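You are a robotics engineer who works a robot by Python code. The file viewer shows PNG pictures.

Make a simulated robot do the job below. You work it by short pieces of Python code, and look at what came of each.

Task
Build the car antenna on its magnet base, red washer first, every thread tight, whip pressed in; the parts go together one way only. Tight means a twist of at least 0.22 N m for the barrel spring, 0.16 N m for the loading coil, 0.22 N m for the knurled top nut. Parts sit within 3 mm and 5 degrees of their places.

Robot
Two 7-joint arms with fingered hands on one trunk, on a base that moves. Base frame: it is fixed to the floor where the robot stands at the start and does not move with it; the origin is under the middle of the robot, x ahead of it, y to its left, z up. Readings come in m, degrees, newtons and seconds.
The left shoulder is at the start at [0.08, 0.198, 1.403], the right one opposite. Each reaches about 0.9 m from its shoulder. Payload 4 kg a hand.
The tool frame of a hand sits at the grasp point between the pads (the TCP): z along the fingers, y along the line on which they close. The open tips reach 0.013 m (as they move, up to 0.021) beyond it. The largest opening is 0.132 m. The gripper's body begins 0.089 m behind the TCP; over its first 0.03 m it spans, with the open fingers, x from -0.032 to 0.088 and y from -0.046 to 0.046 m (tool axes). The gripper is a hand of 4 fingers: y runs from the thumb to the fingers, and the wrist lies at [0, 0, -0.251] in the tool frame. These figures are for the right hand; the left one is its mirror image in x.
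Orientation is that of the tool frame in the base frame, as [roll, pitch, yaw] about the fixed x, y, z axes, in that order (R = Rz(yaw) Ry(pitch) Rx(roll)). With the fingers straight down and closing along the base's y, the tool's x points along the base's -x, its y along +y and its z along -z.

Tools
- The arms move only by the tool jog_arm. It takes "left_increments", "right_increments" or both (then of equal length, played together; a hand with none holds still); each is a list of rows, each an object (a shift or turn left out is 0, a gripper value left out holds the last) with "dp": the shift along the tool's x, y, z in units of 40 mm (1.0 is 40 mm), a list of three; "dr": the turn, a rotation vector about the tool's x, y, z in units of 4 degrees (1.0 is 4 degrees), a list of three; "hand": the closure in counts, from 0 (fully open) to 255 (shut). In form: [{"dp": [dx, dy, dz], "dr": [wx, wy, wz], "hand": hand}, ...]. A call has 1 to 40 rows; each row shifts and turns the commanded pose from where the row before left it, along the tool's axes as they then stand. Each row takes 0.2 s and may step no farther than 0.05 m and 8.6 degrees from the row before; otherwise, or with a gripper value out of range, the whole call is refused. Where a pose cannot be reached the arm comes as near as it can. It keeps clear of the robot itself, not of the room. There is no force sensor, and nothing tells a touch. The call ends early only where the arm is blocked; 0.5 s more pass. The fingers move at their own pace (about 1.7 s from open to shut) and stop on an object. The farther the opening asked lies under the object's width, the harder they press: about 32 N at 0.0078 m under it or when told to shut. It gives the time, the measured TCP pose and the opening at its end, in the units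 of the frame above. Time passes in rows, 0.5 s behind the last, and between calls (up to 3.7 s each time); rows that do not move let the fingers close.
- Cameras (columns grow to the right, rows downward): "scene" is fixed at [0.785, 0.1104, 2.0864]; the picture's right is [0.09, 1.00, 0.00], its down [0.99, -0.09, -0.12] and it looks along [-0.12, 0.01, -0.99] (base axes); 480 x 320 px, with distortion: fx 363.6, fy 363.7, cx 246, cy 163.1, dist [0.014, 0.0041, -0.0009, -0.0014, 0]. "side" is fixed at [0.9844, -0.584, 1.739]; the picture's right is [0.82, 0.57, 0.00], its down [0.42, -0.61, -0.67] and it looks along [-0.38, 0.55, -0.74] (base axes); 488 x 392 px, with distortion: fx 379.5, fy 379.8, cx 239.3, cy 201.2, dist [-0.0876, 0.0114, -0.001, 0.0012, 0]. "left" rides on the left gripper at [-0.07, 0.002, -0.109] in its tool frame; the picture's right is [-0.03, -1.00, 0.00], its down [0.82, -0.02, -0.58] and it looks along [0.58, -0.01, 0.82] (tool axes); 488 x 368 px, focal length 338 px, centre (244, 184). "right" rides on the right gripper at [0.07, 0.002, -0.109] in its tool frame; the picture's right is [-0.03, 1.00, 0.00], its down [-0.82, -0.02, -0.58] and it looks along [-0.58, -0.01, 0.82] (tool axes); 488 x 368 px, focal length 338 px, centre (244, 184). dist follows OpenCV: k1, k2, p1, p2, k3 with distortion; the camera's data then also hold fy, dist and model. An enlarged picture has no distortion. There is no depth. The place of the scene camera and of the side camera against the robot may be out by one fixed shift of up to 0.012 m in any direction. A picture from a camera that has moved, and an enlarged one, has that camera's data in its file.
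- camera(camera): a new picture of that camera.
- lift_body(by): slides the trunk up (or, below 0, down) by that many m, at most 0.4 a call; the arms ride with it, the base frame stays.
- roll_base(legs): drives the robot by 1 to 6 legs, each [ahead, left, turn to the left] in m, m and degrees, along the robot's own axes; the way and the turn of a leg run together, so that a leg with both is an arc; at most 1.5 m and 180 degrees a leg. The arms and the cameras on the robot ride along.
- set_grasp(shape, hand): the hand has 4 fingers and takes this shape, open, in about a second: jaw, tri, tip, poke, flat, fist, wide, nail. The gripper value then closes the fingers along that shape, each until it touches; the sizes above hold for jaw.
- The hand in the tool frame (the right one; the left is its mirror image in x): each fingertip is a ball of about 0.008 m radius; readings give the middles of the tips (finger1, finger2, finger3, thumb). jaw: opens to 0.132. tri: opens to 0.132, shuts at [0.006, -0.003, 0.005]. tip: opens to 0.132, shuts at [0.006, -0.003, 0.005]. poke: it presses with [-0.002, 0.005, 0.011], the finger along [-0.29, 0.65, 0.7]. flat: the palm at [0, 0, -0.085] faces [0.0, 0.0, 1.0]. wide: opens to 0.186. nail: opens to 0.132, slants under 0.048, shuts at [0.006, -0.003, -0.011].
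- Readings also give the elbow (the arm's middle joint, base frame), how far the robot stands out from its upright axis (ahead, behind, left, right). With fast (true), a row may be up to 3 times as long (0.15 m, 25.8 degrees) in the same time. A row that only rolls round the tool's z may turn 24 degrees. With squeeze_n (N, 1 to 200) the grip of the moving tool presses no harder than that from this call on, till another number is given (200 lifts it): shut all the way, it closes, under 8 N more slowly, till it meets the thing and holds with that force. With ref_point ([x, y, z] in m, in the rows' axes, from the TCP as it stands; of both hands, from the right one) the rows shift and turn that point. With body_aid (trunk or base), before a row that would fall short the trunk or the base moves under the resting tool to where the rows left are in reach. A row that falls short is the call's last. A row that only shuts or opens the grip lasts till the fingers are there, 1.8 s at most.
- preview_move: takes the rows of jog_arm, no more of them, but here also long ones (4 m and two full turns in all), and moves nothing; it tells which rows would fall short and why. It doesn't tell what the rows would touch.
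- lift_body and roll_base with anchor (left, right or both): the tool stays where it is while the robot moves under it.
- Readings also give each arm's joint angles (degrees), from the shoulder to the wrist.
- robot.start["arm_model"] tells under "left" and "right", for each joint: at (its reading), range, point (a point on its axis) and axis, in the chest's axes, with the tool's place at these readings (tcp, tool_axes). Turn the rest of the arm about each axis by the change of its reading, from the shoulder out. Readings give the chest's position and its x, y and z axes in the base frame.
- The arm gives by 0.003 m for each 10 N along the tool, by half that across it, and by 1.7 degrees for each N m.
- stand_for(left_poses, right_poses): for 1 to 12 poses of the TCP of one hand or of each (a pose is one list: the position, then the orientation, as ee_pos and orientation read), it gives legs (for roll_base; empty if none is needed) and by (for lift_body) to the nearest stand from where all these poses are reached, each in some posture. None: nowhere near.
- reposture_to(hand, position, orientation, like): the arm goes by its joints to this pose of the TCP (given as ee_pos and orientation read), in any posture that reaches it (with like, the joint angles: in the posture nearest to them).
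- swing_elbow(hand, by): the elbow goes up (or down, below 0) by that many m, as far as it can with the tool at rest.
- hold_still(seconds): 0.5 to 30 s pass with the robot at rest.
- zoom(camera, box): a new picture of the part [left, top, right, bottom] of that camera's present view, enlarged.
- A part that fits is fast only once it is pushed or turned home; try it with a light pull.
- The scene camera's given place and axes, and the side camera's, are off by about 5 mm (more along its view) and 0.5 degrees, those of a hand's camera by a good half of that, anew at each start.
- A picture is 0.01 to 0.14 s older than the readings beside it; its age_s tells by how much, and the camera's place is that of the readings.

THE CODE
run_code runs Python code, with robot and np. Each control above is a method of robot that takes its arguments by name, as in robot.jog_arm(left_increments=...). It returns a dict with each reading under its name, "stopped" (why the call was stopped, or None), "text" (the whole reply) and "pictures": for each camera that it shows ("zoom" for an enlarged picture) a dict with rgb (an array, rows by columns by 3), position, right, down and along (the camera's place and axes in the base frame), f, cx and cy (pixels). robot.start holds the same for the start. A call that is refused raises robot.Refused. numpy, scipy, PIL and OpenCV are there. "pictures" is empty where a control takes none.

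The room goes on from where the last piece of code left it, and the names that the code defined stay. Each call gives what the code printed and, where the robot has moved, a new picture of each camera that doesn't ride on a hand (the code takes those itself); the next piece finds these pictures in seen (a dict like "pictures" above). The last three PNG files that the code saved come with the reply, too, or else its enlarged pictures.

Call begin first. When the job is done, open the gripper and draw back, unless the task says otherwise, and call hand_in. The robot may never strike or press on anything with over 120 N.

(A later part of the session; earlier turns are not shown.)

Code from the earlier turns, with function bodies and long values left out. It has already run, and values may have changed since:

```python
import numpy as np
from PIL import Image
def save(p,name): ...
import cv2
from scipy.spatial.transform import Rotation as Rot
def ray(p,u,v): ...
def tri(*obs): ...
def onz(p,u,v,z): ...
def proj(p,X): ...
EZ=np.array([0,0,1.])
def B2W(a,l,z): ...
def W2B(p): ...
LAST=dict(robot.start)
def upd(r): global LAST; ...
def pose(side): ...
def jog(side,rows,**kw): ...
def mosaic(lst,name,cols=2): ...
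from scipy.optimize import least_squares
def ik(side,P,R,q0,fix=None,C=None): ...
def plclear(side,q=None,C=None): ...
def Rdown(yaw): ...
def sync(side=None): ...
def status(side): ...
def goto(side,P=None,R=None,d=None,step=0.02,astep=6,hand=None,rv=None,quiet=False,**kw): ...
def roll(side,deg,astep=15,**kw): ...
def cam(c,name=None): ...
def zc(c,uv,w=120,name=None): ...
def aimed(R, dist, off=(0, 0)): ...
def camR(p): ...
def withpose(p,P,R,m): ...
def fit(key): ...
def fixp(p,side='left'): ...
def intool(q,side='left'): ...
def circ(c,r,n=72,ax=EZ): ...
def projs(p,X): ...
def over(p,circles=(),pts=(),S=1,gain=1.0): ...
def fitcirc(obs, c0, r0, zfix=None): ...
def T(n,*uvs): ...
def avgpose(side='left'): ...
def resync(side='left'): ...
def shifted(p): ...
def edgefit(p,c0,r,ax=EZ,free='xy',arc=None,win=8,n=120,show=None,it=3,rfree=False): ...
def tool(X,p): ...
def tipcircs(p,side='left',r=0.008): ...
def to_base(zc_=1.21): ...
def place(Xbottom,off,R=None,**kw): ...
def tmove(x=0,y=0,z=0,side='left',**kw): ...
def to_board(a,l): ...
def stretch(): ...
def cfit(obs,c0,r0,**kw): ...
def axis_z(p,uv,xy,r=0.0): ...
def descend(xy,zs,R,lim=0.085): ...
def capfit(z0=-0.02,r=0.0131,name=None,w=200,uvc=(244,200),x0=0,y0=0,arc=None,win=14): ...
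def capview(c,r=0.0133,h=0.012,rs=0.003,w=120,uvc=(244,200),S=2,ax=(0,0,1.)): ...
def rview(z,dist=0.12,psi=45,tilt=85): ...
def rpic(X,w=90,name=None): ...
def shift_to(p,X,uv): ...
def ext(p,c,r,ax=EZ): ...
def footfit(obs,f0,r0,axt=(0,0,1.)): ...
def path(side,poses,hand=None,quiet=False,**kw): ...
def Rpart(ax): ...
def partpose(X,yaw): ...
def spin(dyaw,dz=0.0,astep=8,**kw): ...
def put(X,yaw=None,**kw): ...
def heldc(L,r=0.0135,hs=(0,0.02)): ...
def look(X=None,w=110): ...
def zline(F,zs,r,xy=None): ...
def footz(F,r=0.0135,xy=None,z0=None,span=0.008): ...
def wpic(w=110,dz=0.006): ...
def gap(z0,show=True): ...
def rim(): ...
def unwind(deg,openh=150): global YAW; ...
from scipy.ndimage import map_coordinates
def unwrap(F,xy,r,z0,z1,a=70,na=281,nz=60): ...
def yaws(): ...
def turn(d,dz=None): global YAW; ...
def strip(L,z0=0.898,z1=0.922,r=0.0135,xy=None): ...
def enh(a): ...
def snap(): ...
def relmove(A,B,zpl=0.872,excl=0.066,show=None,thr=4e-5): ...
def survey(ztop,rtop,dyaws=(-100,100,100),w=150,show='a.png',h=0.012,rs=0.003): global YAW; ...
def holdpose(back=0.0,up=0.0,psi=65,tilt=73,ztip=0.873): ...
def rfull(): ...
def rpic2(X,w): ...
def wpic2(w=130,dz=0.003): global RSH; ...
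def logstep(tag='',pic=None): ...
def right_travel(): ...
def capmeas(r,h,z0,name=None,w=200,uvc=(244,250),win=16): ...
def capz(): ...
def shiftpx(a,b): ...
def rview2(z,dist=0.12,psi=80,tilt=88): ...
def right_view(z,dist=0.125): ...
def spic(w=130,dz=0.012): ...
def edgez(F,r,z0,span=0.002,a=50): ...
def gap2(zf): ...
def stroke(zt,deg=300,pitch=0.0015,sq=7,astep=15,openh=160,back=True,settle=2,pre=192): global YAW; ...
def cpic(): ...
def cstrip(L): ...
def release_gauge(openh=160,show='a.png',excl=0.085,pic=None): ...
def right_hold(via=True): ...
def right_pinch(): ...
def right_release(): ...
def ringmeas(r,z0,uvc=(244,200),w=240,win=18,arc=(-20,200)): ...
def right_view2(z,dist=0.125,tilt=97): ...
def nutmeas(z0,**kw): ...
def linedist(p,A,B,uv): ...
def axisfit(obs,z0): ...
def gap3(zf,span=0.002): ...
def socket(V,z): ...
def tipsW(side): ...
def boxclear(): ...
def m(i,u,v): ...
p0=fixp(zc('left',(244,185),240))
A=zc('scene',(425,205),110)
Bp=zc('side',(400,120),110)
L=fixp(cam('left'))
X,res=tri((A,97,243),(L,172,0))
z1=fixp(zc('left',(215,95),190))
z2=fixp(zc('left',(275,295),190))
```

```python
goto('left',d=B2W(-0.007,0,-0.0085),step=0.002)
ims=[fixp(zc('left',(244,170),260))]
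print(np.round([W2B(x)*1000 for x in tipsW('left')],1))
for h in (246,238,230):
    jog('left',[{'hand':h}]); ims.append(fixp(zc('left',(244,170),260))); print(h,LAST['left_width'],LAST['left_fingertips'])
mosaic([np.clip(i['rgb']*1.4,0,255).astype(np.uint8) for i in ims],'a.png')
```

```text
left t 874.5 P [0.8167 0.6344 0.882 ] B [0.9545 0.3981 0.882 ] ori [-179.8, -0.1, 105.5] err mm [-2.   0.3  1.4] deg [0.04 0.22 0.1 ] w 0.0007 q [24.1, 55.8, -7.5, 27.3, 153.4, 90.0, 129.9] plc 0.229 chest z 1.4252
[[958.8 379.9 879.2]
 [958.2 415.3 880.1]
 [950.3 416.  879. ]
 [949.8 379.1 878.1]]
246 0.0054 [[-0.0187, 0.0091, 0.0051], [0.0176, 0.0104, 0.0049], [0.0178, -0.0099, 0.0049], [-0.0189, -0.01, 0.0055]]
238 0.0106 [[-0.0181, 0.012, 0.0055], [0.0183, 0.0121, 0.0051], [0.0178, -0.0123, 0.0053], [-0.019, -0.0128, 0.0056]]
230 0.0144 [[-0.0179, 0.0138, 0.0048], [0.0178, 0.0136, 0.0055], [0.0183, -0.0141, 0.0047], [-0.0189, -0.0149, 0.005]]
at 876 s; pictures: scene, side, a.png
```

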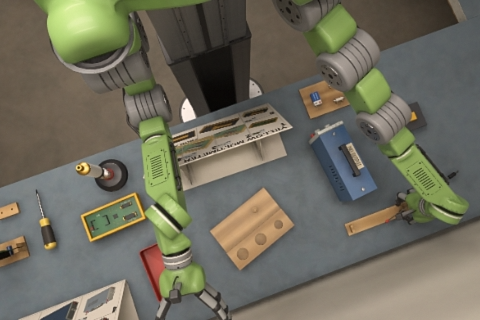

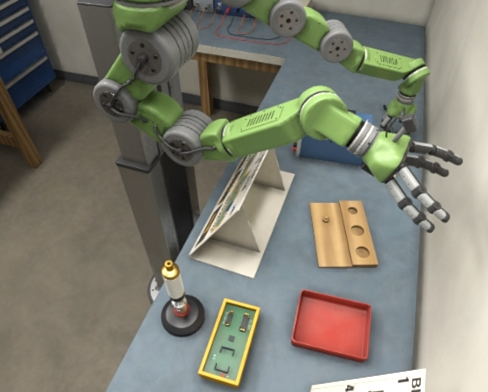

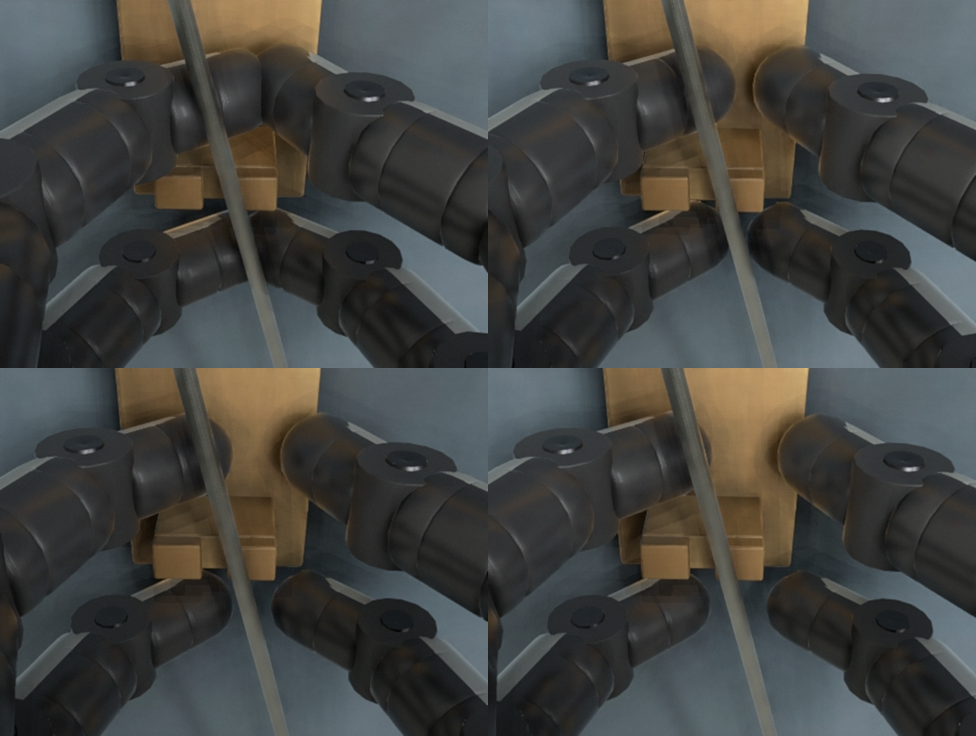

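```python
jog('left',[{'hand':170}]); ims=[fixp(zc('left',(244,170),260))]
goto('left',d=B2W(0.003,0,0.05),step=0.008)
V=[]
for (a,l,z,y) in [(0.95,0.41,0.95,75),(0.95,0.41,0.95,160),(0.953,0.42,0.945,120)]:
    goto('left',B2W(a,l,z),Rdown(y),step=0.02,astep=8); YAW=y; print(boxclear(),plclear('left'),plclear('right'))
    V.append(fixp(zc('left',proj(fixp(cam('left')),B2W(0.95,0.435,0.882)),300)))
mosaic([cv2.resize(np.clip(v['rgb']*1.4,0,255).astype(np.uint8),None,fx=1.5,fy=1.5,interpolation=cv2.INTER_CUBIC) for v in V+ims],'a.png',cols=2)
```

```text
left t 879.0 P [0.8203 0.6359 0.9315] B [0.9583 0.3986 0.9315] ori [-179.9, 0.0, 105.7] err mm [-1.3  1.   0.9] deg [-0.03  0.1   0.3 ] w 0.045 q [24.0, 46.3, 2.8, 39.8, 145.5, 107.9, 122.1] plc 0.209 chest z 1.4252
left t 880.6 P [0.8064 0.645  0.9517] B [0.9473 0.411  0.9517] ori [179.9, 0.1, 75.0] err mm [-2.9  0.3  1.7] deg [-0.12 -0.07  0.  ] w 0.045 q [25.6, 42.6, 8.0, 43.5, 141.9, 115.2, 86.1] plc 0.205 chest z 1.4216
0.135 0.20497602515073673 0.12595766997981506
left t 883.2 P [0.8081 0.6447 0.9505] B [0.9489 0.4103 0.9505] ori [179.8, 0.0, 160.2] err mm [-1.2 -0.   0.5] deg [ 0.19 -0.07  0.2 ] w 0.045 q [25.5, 44.5, 2.7, 47.6, 141.1, 116.1, 170.9] plc 0.204 chest z 1.4216
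0.131 0.20378465731788475 0.12599523412416463
left t 884.6 P [0.8088 0.6552 0.9458] B [0.9523 0.4202 0.9458] ori [-179.9, 0.1, 120.0] err mm [-0.7  0.   0.8] deg [-0.14  0.04 -0.  ] w 0.045 q [26.3, 47.2, 2.7, 41.7, 143.7, 111.7, 132.3] plc 0.215 chest z 1.4216
0.14 0.21512498581618686 0.12595057225592435
at 885 s; pictures: scene, side, a.png
```

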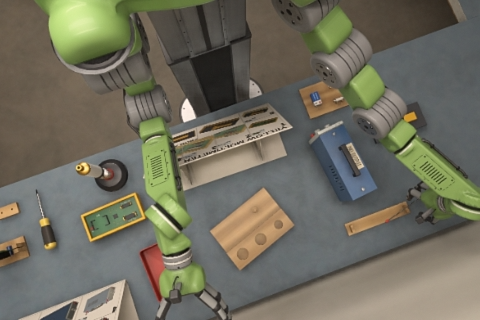

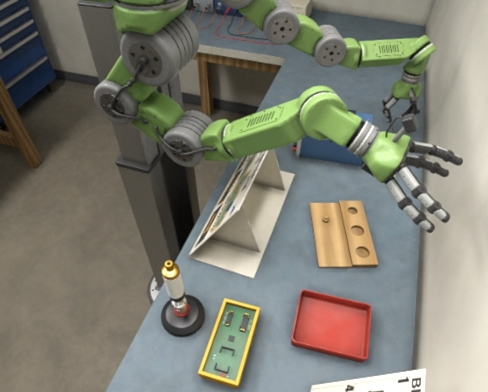

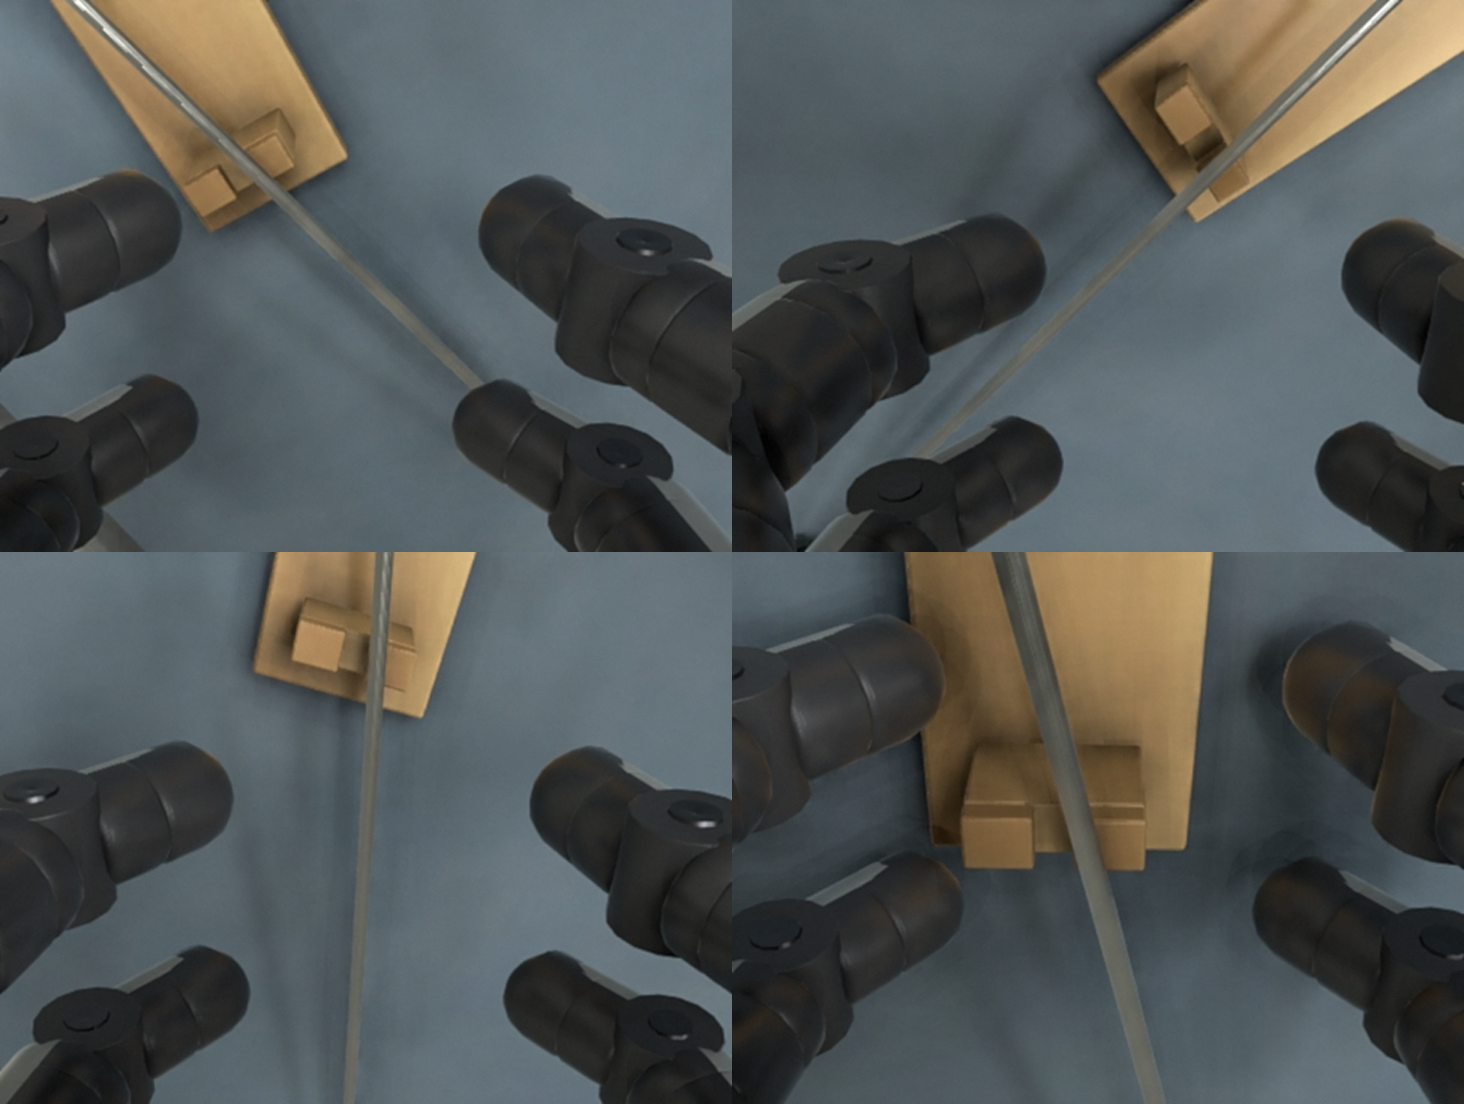

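```python
def rodpts(p,uv0,uv1,wmin=3,wmax=16,n=14,win=10):
    im=cv2.GaussianBlur(p['rgb'].astype(np.float32),(0,0),0.8); uv0=np.array(uv0,float); uv1=np.array(uv1,float)
    t=(uv1-uv0)/np.linalg.norm(uv1-uv0); nr=np.array([t[1],-t[0]]); s=np.arange(-win-wmax/2-2,win+wmax/2+2.01,0.25); out=[]
    for k in np.linspace(0,1,n):
        c=uv0+(uv1-uv0)*k; v=0
        for d in range(-4,5):
            xy=c+t*d+s[:,None]*nr; v=v+np.array([map_coordinates(im[...,ch],[xy[:,1],xy[:,0]],order=1,mode='nearest') for ch in range(3)])/9
        g=np.linalg.norm(np.gradient(v,axis=1),axis=0)+2*np.abs(np.gradient(v[0]-v[2]))
        best=(-1,0,0)
        for i in range(len(s)):
            for j in range(i+int(wmin*4),min(len(s),i+int(wmax*4)+1)):
                sc=np.sqrt(g[i]*g[j])
                if sc>best[0]: best=(sc,i,j)
        out.append(np.r_[c+nr*(s[best[1]]+s[best[2]])/2,s[best[2]]-s[best[1]]])
    return np.array(out)
def linefit(obs,X0,D0):
    D0=np.array(D0,float)/np.linalg.norm(D0); e1=np.cross(D0,[0.3,0.2,0.9] if abs(D0[2])<0.8 else [1,0,0]); e1/=np.linalg.norm(e1); e2=np.cross(D0,e1)
    rs=[ray(p,u,v) for p,uvs in obs for u,v in np.array(uvs)[:,:2]]
    def un(x):
        D=D0+x[2]*e1*0.01+x[3]*e2*0.01; return X0+(x[0]*e1+x[1]*e2)*1e-3,D/np.linalg.norm(D)
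    def f(x):
        X,D=un(x); return [np.dot(X-o,np.cross(d,D))/np.linalg.norm(np.cross(d,D))*1000 for o,d in rs]
    s=least_squares(f,np.zeros(4),loss='cauchy',f_scale=0.2); return (*un(s.x),np.round(s.fun,2))
def mm(i,u,v): return ((u-732*(i%2)+.5)/1.5-.5,(v-552*(i//2)+.5)/1.5-.5)
obs=[(V[0],rodpts(V[0],mm(0,292,208),mm(0,465,373),7,14,win=3)),(V[1],rodpts(V[1],mm(1,1165,216),mm(1,950,430),6,14,win=3)),(V[2],rodpts(V[2],mm(2,373,730),mm(2,350,1095),6,14,win=3))]
for p,u in obs: print(u[:,2])
RX,RD,res=linefit(obs,B2W(0.95,0.44,0.883),B2W(-0.25,1,-0.12)); print(W2B(RX).round(4),W2B(RD).round(3),res)
print('yaw',np.degrees(np.arctan2(RD[1],RD[0])),'slope',np.degrees(np.arcsin(RD[2])))
for l in (0.40,0.43,0.47,0.57): print((W2B(RX+RD*(l-W2B(RX)[1])/W2B(RD)[1])*1000).round(1))
r=upd(robot.set_grasp(shape='nail',hand='left')); ims=[]
for h in (160,200,230,245,255):
    jog('left',[{'hand':h}],squeeze_n=5); print(h,LAST['left_width'],(np.array(LAST['left_fingertips'])*1000).round(1).tolist()); ims.append(np.clip(cam('left')['rgb']*1.4,0,255).astype(np.uint8))
mosaic(ims,'a.png',cols=3)
```

```text
[10.25 10.25  8.    7.75  9.5   9.5  10.    9.75  9.75  9.5   9.25  9.25  9.25  9.  ]
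[10.5  10.5  10.    9.75  9.5   9.75  9.25  9.75  9.25  8.5   8.25  8.25  8.    8.  ]
[11.   10.75 10.25 10.    9.5   9.25  9.25  8.5   8.25  8.    8.    7.75  7.75  7.5 ]
[0.9485 0.4398 0.8842] [-0.222  0.968 -0.116] [ 0.04 -0.02 -0.38 -0.4   0.09  0.03  0.05  0.03  0.05  0.03  0.1   0.04  0.06  0.04 -0.    0.06  0.04  0.06  0.    0.02  0.09 -0.02 -0.04  0.08  0.01  0.08
  0.11  0.08 -0.64 -0.59 -0.67 -0.63 -0.63 -0.67 -0.67 -0.62 -0.67 -0.62 -0.61 -0.66 -0.66 -0.72]
yaw 118.12428734934771 slope -6.672391600943661
[957.6 400.  889. ]
[950.7 430.  885.4]
[941.6 470.  880.6]
[918.6 570.  868.6]
160 0.0494 [[-18.0, 31.9, -10.0], [18.1, 31.3, -10.3], [18.0, -32.5, -9.6], [-18.9, -31.8, -8.3]]
200 0.0291 [[-18.3, 22.0, -11.4], [17.7, 21.9, -11.2], [17.2, -21.5, -10.7], [-17.9, -21.7, -11.7]]
230 0.0123 [[-18.1, 13.1, -10.7], [18.3, 12.3, -11.6], [18.0, -13.4, -11.6], [-18.2, -14.6, -11.1]]
245 0.0047 [[-18.1, 8.7, -12.9], [18.3, 7.6, -13.3], [17.8, -8.9, -13.5], [-18.3, -10.3, -12.4]]
255 0.0 [[-18.1, 6.0, -10.8], [18.3, 6.1, -11.3], [18.4, -6.0, -10.3], [-17.6, -5.8, -11.0]]
at 893 s; pictures: scene, side, a.png
```

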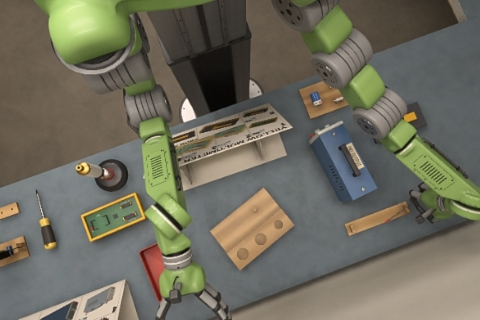

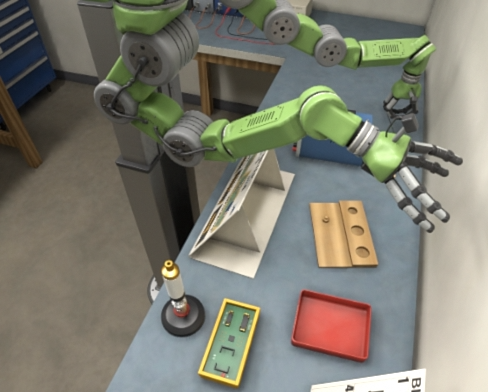

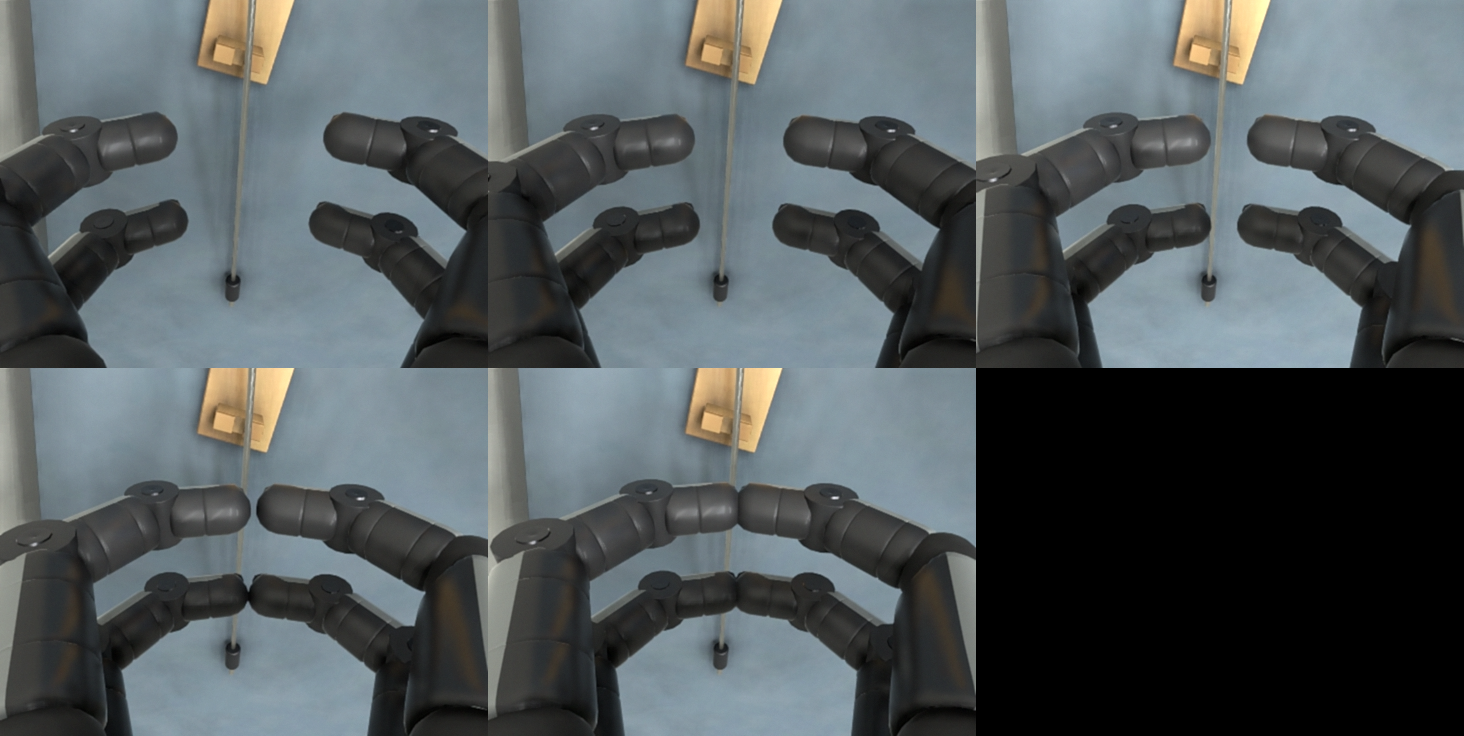

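```python
ims=[]
for h in (225,243):
    jog('left',[{'hand':h}]); print(h,LAST['left_width'],(np.array(LAST['left_fingertips'])*1000).round(1).tolist())
    for uv in [(250,135),(248,222)]:
        p=fixp(zc('left',uv,110)); ims.append(over(p,[],list(tipsW('left')),1,2.0))
mosaic(ims,'a.png',cols=2)
save(zc('side',proj(seen['side'],pose('left')[0]),60),'b.png'); save(zc('scene',proj(seen['scene'],pose('left')[0]),60),'c.png')
```

```text
225 0.0149 [[-16.7, 14.1, -11.7], [17.8, 16.0, -11.5], [18.3, -16.1, -11.6], [-18.0, -16.6, -11.2]]
243 0.0069 [[-18.4, 9.2, -12.1], [18.0, 9.5, -11.6], [17.9, -9.4, -11.4], [-17.9, -10.8, -12.2]]
at 895 s; pictures: scene, side, a.png, b.png, c.png
```

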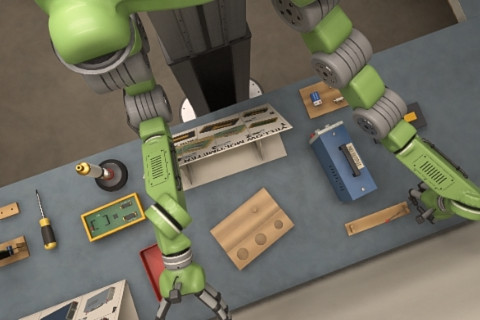

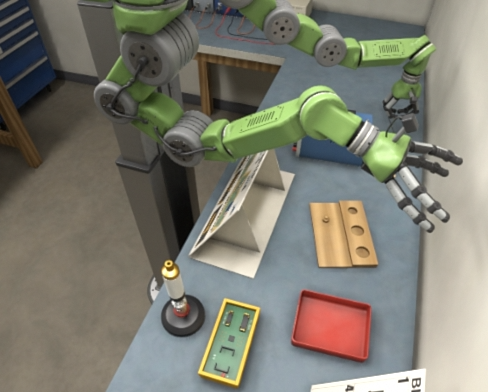

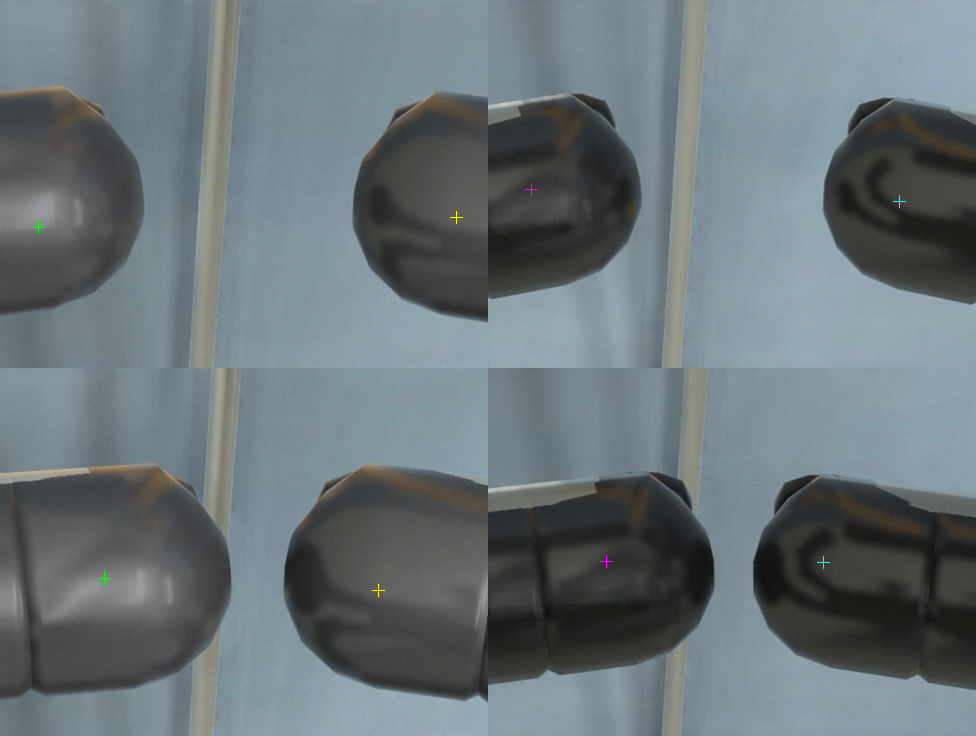

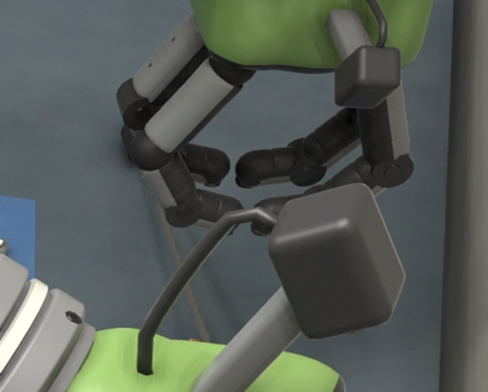

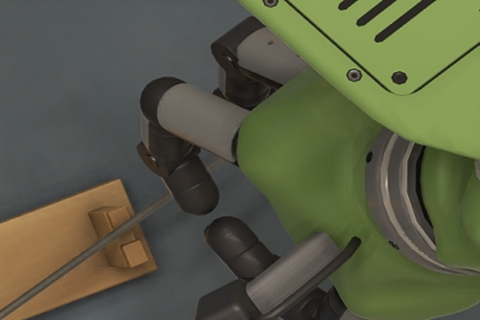

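```python
goto('left',d=[0,0,0.02],quiet=True)
r=upd(robot.set_grasp(shape='jaw',hand='left')); jog('left',[{'hand':120}],squeeze_n=8); resync()
def rodframe(D,tilt):
    x=D/np.linalg.norm(D); z=-EZ-x*np.dot(-EZ,x); z/=np.linalg.norm(z); R=np.c_[x,np.cross(z,x),z]
    return Rot.from_rotvec(-np.radians(tilt)*x).as_matrix()@R
RG=rodframe(RD,11); print('tool z in bench',W2B(RG[:,2]).round(3))
XG=RX+RD*(0.441-W2B(RX)[1])/W2B(RD)[1]
PG=XG-RG[:,2]*0.005
q,e=ik('left',PG,RG,LAST['left_joint angles']); print(np.round(q),e)
goto('left',PG-RG[:,2]*0.05,RG,step=0.015,astep=4); print(boxclear(),plclear('left'),plclear('right'))
goto('left',PG-RG[:,2]*0.022,RG,step=0.008); print(boxclear(),plclear('left'),plclear('right'))
W=[]
for d in (-50,100,-50):
    roll('left',d,astep=12,quiet=True); W.append(fixp(zc('left',(244,150),240)))
mosaic([over(v,[],[XG+RD*s for s in (-0.03,-0.015,0,0.015,0.03)],1,1.4) for v in W],'a.png',cols=3)
```

```text
tool z in bench [ 0.211 -0.068 -0.975]
[ 33.  41.   3.  40. 164.  90. 133.] 0.0014052324604941677
left t 899.9 P [0.7871 0.6758 0.9373] B [0.9368 0.4458 0.9373] ori [168.7, 6.4, 117.9] err mm [-0.1  1.  -0.4] deg [ 0.38 -0.14 -0.19] w 0.0697 q [33.4, 35.1, 6.2, 54.5, 156.4, 105.7, 127.0] plc 0.204 chest z 1.4283
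0.119 0.20394685996274273 0.12987569427378579
left t 901.0 P [0.7934 0.6755 0.9101] B [0.9428 0.4438 0.9101] ori [168.8, 6.4, 118.0] err mm [-0.   1.  -0.3] deg [ 0.33 -0.05 -0.1 ] w 0.0697 q [32.9, 38.4, 2.3, 49.3, 160.0, 97.9, 130.1] plc 0.207 chest z 1.4283
0.115 0.20733179231383525 0.12953067330349644
at 906 s; pictures: scene, side, a.png
```

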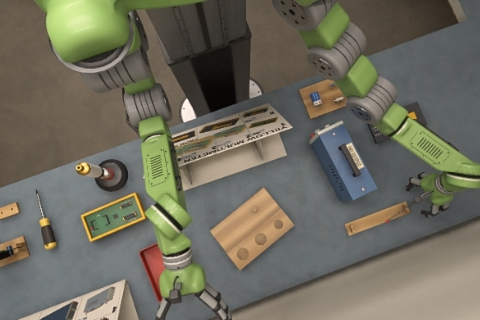

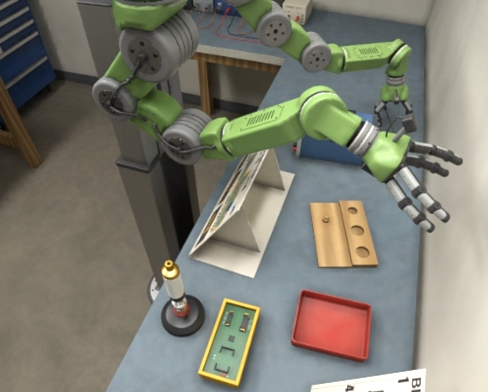

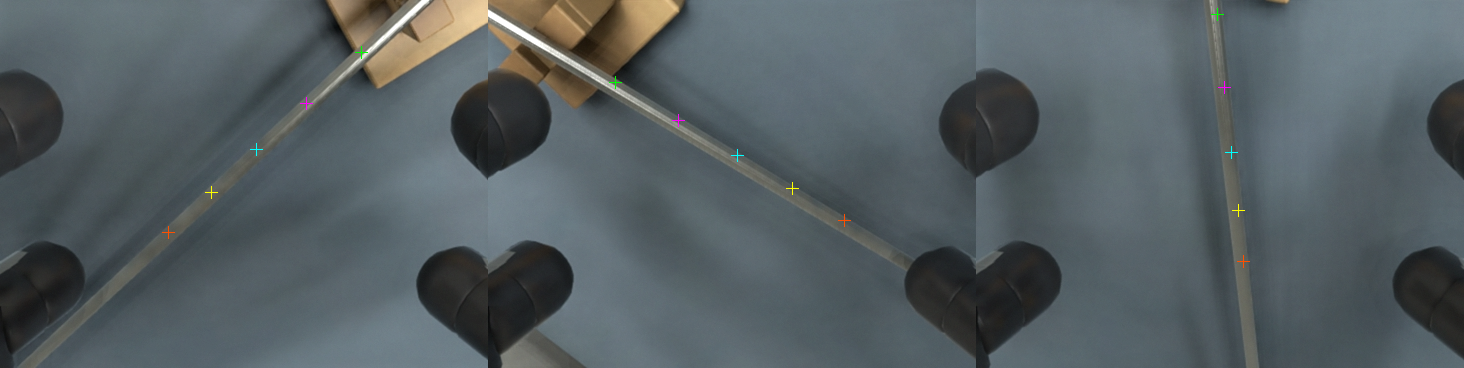

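```python
status('left'); print([np.round(w['q'][6]) for w in W])
obs=[]
for w,(s0,s1) in zip(W,[(-0.012,0.06),(-0.018,0.045),(-0.025,0.055)]):
    u=rodpts(w,proj(w,XG+RD*s0),proj(w,XG+RD*s1),9,20,win=4); obs.append((w,u)); print(u[:,2])
RX2,RD2,res=linefit(obs,XG,RD); print(RG.T@(RX2-XG)*1000,RG.T@RD2,res)
for w in W: print(np.round(RG.T@(w['avg'][0]-PG)*1000,2))
```

```text
left t 906.0 P [0.7937 0.6758 0.9109] B [0.9431 0.4441 0.9109] ori [168.3, 5.0, 110.8] err mm [0.3 1.3 0.5] deg [ 1.81  0.06 -7.25] w 0.0697 q [32.9, 37.8, 4.0, 48.0, 159.9, 98.0, 122.8] plc 0.208 chest z 1.4283
[np.float64(172.0), np.float64(72.0), np.float64(123.0)]
[11.25 15.5  15.5  15.5  15.5  15.25 15.5  15.   15.   14.75 14.5  14.25 14.   14.25]
[10.75 10.75 11.   10.75 10.75 16.25 10.5  16.   16.   15.5  15.5  15.25 15.25 15.  ]
[13.25 13.25 16.   15.25 15.5  15.   15.5  15.   14.5  14.25 14.   13.5  13.5  13.25]
[ 0.      0.5388 -2.725 ] [ 0.9999 -0.007   0.0135] [-0.42  0.07  0.07  0.01  0.06  0.09  0.05  0.05  0.05  0.01  0.04  0.01  0.03 -0.    0.11  0.04 -0.   -0.04 -0.11  0.46 -0.23  0.36  0.29  0.22  0.15  0.11
  0.03 -0.01 -0.16 -0.17  0.05  0.03 -0.   -0.06 -0.01 -0.06 -0.13 -0.16 -0.2  -0.27 -0.34 -0.38]
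[  1.39  -0.25 -22.51]
[  0.81  -0.1  -21.32]
[  0.52   0.75 -22.35]
at 906 s; pictures: none, as the robot has not moved
```

```python
sync('left')
PG2=PG-RG[:,2]*0.0019
goto('left',PG2-RG[:,2]*0.02,RG,step=0.008,astep=4,hand=190)
goto('left',PG2,RG,step=0.004); print(boxclear(),plclear('left'),plclear('right'))
def rodview(name='a.png',w=200):
    p=fixp(zc('left',(248,185),w)); t=intool(p); 
    u=rodpts(t,proj(t,np.array([-0.034,0,0.005])),proj(t,np.array([0.034,0,0.005])),17*200/w,27*200/w,n=9,win=22)
    Y=np.array([onz(t,a,b,0.005) for a,b,_ in u]); print('rod at z=5: x',(Y[:,0]*1000).round(0),'y',(Y[:,1]*1000).round(2),'width mm',np.round([u[i,2]*np.dot(Y[i]-t['position'],t['along'])/t['f']*1000 for i in range(len(u))],2))
    im=over(t,[],list(np.array(LAST['left_fingertips']))+[np.array([0,0,0.005])],2,1.5)
    if name: Image.fromarray(im).save(name)
    return t,Y
print('err in tool',RG.T@(pose('left')[0]-PG2)*1000)
t,Y=rodview()
```

```text
left t 906.9 P [0.7929 0.6737 0.9098] B [0.9418 0.4422 0.9098] ori [168.9, 6.6, 118.1] err mm [-0.5 -0.8 -0.5] deg [ 0.11 -0.05 -0.01] w 0.0385 q [32.9, 37.7, 3.9, 48.3, 160.2, 98.0, 130.1] plc 0.207 chest z 1.4283
left t 908.3 P [0.7986 0.6741 0.8908] B [0.9474 0.4411 0.8908] ori [169.0, 6.7, 118.0] err mm [ 0.7 -0.2  0. ] deg [-0.02 -0.01 -0.12] w 0.0342 q [32.6, 40.9, 0.6, 43.5, 163.0, 91.7, 132.2] plc 0.212 chest z 1.4283
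0.113 0.21216290508152916 0.129566667287995
err in tool [-0.4733  0.5368  0.1537]
rod at z=5: x [-34. -27. -21. -13.  -5.   4.  13.  23.  34.] y [1.45 1.24 0.81 0.8  0.71 0.7  0.6  0.62 0.65] width mm [2.61 2.7  3.24 3.2  3.32 3.28 3.41 3.46 3.52]
at 908 s; pictures: scene, side, a.png
```

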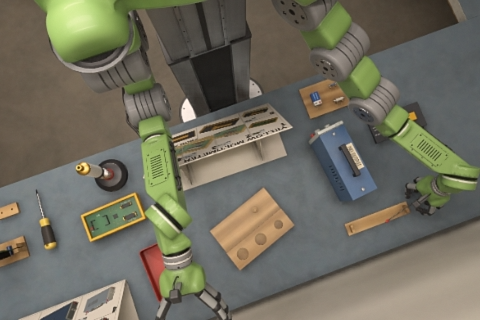

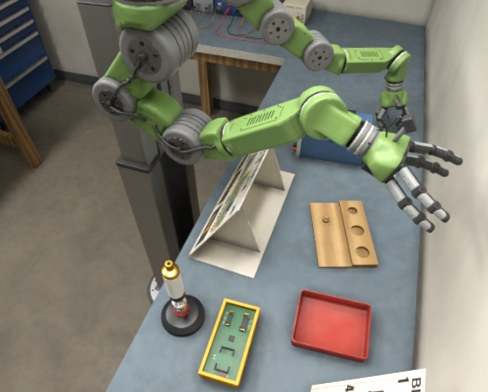

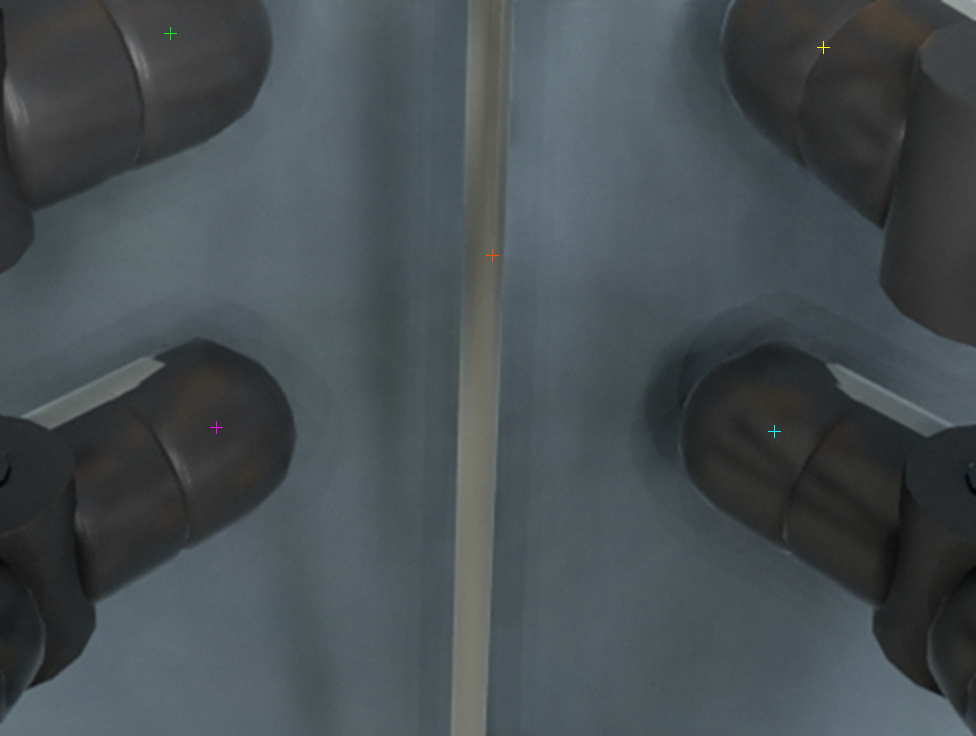

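```python
tmove(y=0.7,quiet=True)
jog('left',[{'hand':238}],squeeze_n=6); print(LAST['left_width'],(np.array(LAST['left_fingertips'])*1000).round(1).tolist())
i1=fixp(zc('left',(248,170),200))
jog('left',[{'hand':251}]+[{}]*2); print(LAST['left_width'],(np.array(LAST['left_fingertips'])*1000).round(1).tolist())
i2=fixp(zc('left',(248,170),200))
mosaic([cv2.resize(np.clip(v['rgb']*1.6,0,255).astype(np.uint8),None,fx=1.5,fy=1.5,interpolation=cv2.INTER_CUBIC) for v in (i1,i2)],'a.png',cols=2)
```

```text
0.0084 [[-17.3, 8.0, 2.8], [17.8, 6.8, 3.7], [17.8, -7.9, 3.2], [-18.4, -7.3, 3.7]]
0.0066 [[-18.5, 7.1, 3.2], [17.8, 6.8, 3.7], [17.8, -7.4, 3.7], [-18.4, -7.3, 3.7]]
at 911 s; pictures: scene, side, a.png
```

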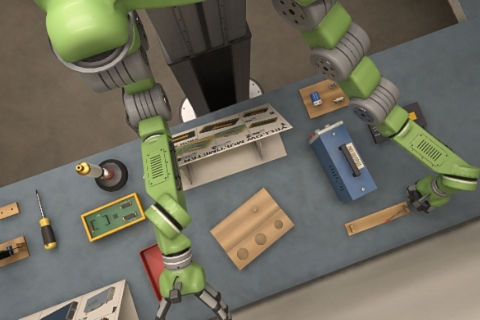

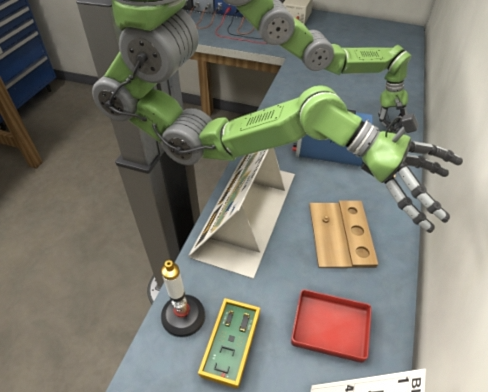

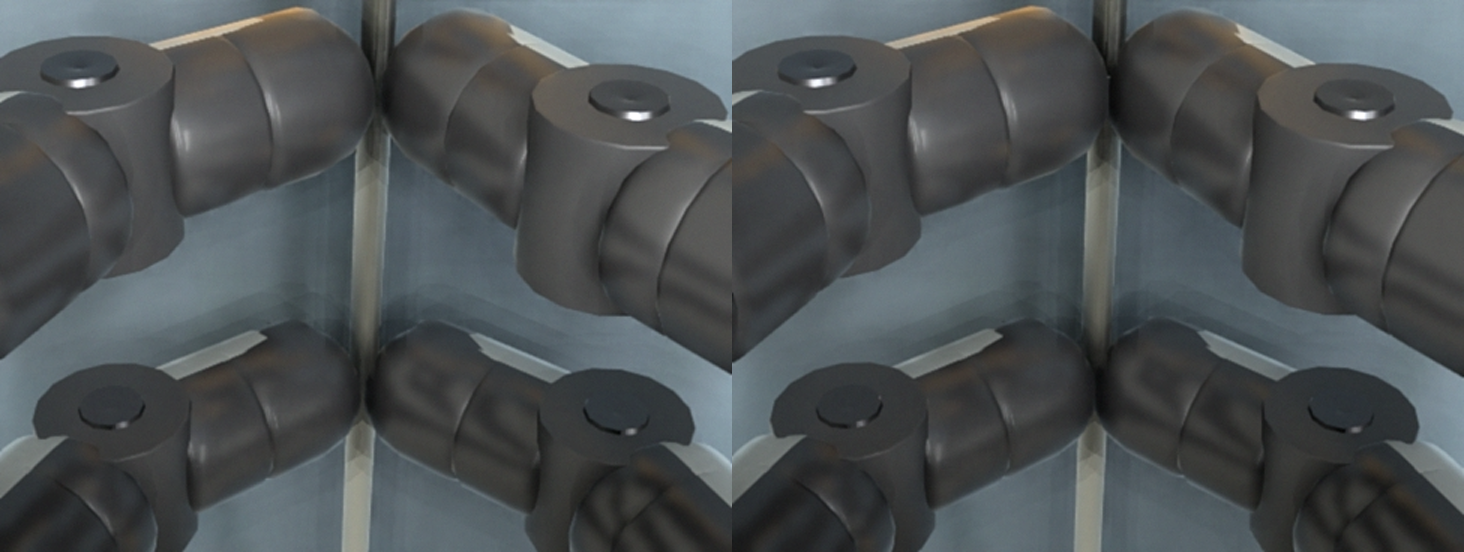

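```python
def lviews():
    f=fixp(cam('left')); a=fixp(zc('left',(246,315),80)); b=fixp(zc('left',(250,40),110)); c=fixp(zc('left',(248,170),200))
    return [f,a,b,c]
G0=lviews()
goto('left',d=[0,0,0.008],step=0.002); print(LAST['left_width'],(np.array(LAST['left_fingertips'])*1000).round(1).tolist())
G1=lviews()
mosaic([np.clip(v['rgb']*1.4,0,255).astype(np.uint8) for v in G0[:3]+G1[:3]],'a.png',cols=3)
```

```text
left t 912.5 P [0.7969 0.6731 0.8988] B [0.9455 0.4406 0.8988] ori [168.9, 6.7, 118.0] err mm [-1.6 -1.5 -0.1] deg [ 0.02 -0.1  -0.11] w 0.0047 q [32.6, 39.9, 1.8, 45.1, 162.0, 94.0, 131.5] plc 0.211 chest z 1.4283
0.0047 [[-17.6, 4.7, 2.4], [17.5, 4.5, 2.8], [18.3, -3.8, 2.5], [-19.2, -6.0, 3.3]]
at 912 s; pictures: scene, side, a.png
```

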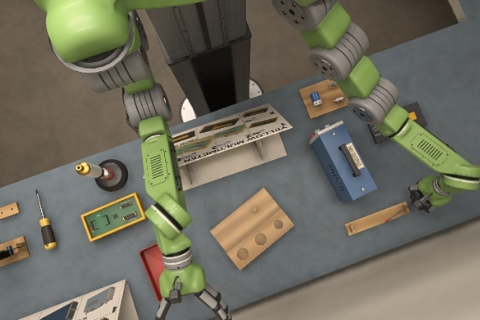

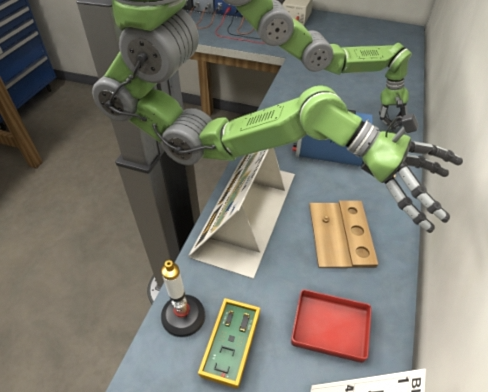

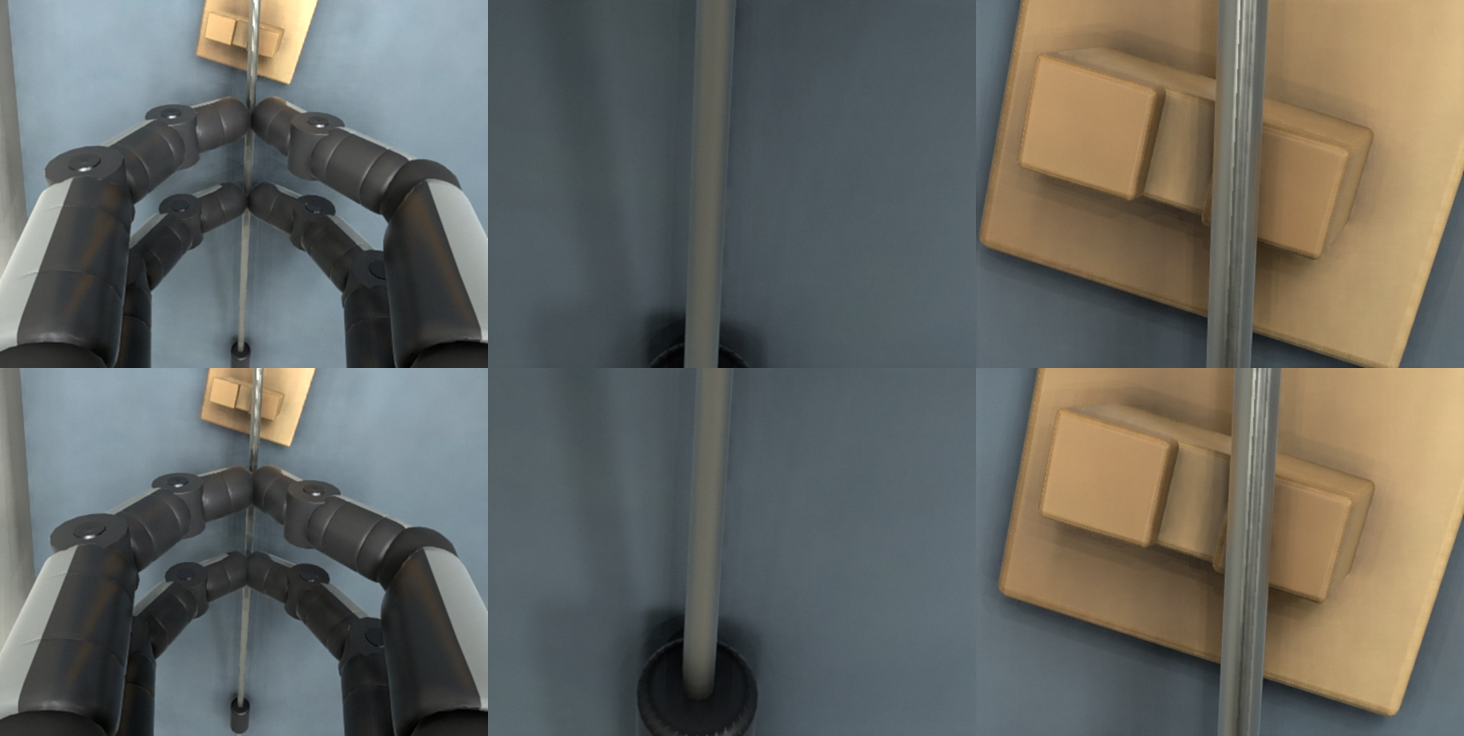

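```python
jog('left',[{'hand':190}])
tmove(z=-10,quiet=True)
def tp(): return (LAST['left_width'],(np.array(LAST['left_fingertips'])*1000)[:,1:].round(1).tolist())
for h in (238,246,253,255,200,225,232,239,246):
    t0=LAST['time_s']; jog('left',[{'hand':h}],squeeze_n=6); print(h,round(132*(1-h/255),1),tp(),round(LAST['time_s']-t0,1))
jog('left',[{'hand':190}])
```

```text
238 8.8 (0.0099, [[9.4, 4.2], [8.6, 3.3], [-10.8, 4.6], [-10.5, 3.9]]) 1.5
246 4.7 (0.0032, [[10.2, 3.9], [10.4, 4.3], [-9.8, 4.9], [-10.4, 5.7]]) 0.9
253 1.0 (0.0001, [[6.5, 6.2], [7.0, 4.4], [-6.4, 4.9], [-6.1, 5.0]]) 0.7
255 0.0 (0.0001, [[6.5, 6.2], [6.5, 4.9], [-5.0, 5.2], [-4.8, 4.1]]) 0.6
200 28.5 (0.0288, [[22.2, 4.6], [21.8, 5.4], [-22.3, 6.0], [-21.5, 4.6]]) 1.0
225 15.5 (0.0144, [[11.0, 3.9], [11.2, 4.2], [-13.6, 3.8], [-12.7, 3.9]]) 1.1
232 11.9 (0.0114, [[14.0, 5.3], [13.8, 4.9], [-14.0, 6.5], [-13.6, 5.3]]) 0.6
239 8.3 (0.008, [[11.4, 5.2], [11.8, 4.5], [-11.1, 5.2], [-11.8, 5.4]]) 0.7
246 4.7 (0.005, [[7.7, 3.6], [7.9, 4.3], [-6.7, 3.9], [-8.7, 4.3]]) 0.7
at 923 s; pictures: scene, side
```

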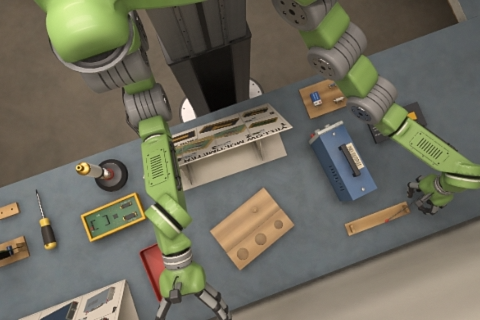

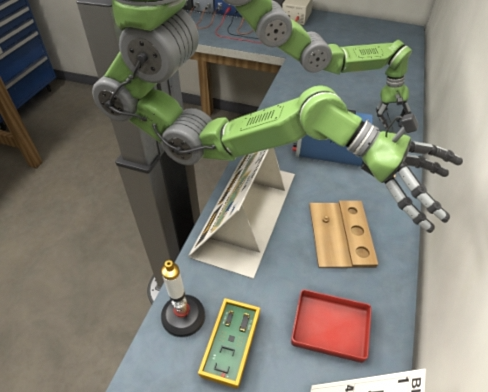

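```python
PG3=PG2+RG[:,2]*0.0035+RG[:,1]*0.0007
goto('left',PG3,RG,step=0.004); print('err in tool',RG.T@(pose('left')[0]-PG3)*1000)
t,Y=rodview(None)
dy=np.median(Y[2:,1]); print(dy)
if abs(dy)>0.0005: tmove(y=dy*1000,quiet=True); t,Y=rodview(None)
jog('left',[{'hand':232}],squeeze_n=6); print(tp()); i0=fixp(zc('left',(248,170),200))
jog('left',[{'hand':243}]); print(tp())
i1=fixp(zc('left',(248,170),200))
jog('left',[{'hand':251}]+[{}]*2); print(tp()); print('err in tool',RG.T@(pose('left')[0]-PG3)*1000)
i2=fixp(zc('left',(248,170),200))
mosaic([cv2.resize(np.clip(v['rgb']*1.6,0,255).astype(np.uint8),None,fx=1.5,fy=1.5,interpolation=cv2.INTER_CUBIC) for v in (i0,i1,i2,cam('left'))],'a.png',cols=2)
```

```text
left t 924.4 P [0.7993 0.6731 0.8871] B [0.9478 0.44   0.8871] ori [168.9, 6.7, 118.0] err mm [ 0.  -1.5 -0.4] deg [ 0.02 -0.1  -0.11] w 0.0335 q [32.5, 41.4, 0.2, 42.7, 163.4, 90.7, 132.5] plc 0.213 chest z 1.4283
err in tool [-1.2471 -0.748   0.4272]
rod at z=5: x [-34. -27. -21. -13.  -5.   4.  13.  23.  34.] y [0.89 0.68 0.59 0.69 0.71 0.8  0.85 1.02 1.14] width mm [3.17 3.27 3.38 3.28 3.32 3.4  3.58 3.55 3.57]
0.000799829681941578
rod at z=5: x [-34. -27. -20. -13.  -5.   4.  13.  23.  34.] y [-0.07 -0.32 -0.57 -0.42 -0.4  -0.25 -0.17 -0.04  0.09] width mm [3.17 3.27 3.35 3.28 3.32 3.36 3.58 3.55 3.52]
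(0.0119, [[11.8, 3.8], [11.4, 4.5], [-13.3, 5.0], [-13.2, 4.1]])
(0.0067, [[9.4, 3.9], [10.3, 3.6], [-7.9, 4.1], [-9.1, 4.0]])
(0.0062, [[7.4, 3.0], [7.9, 3.8], [-7.0, 2.9], [-8.5, 3.9]])
err in tool [ 0.5986 -0.3644  0.5895]
at 928 s; pictures: scene, side, a.png
```

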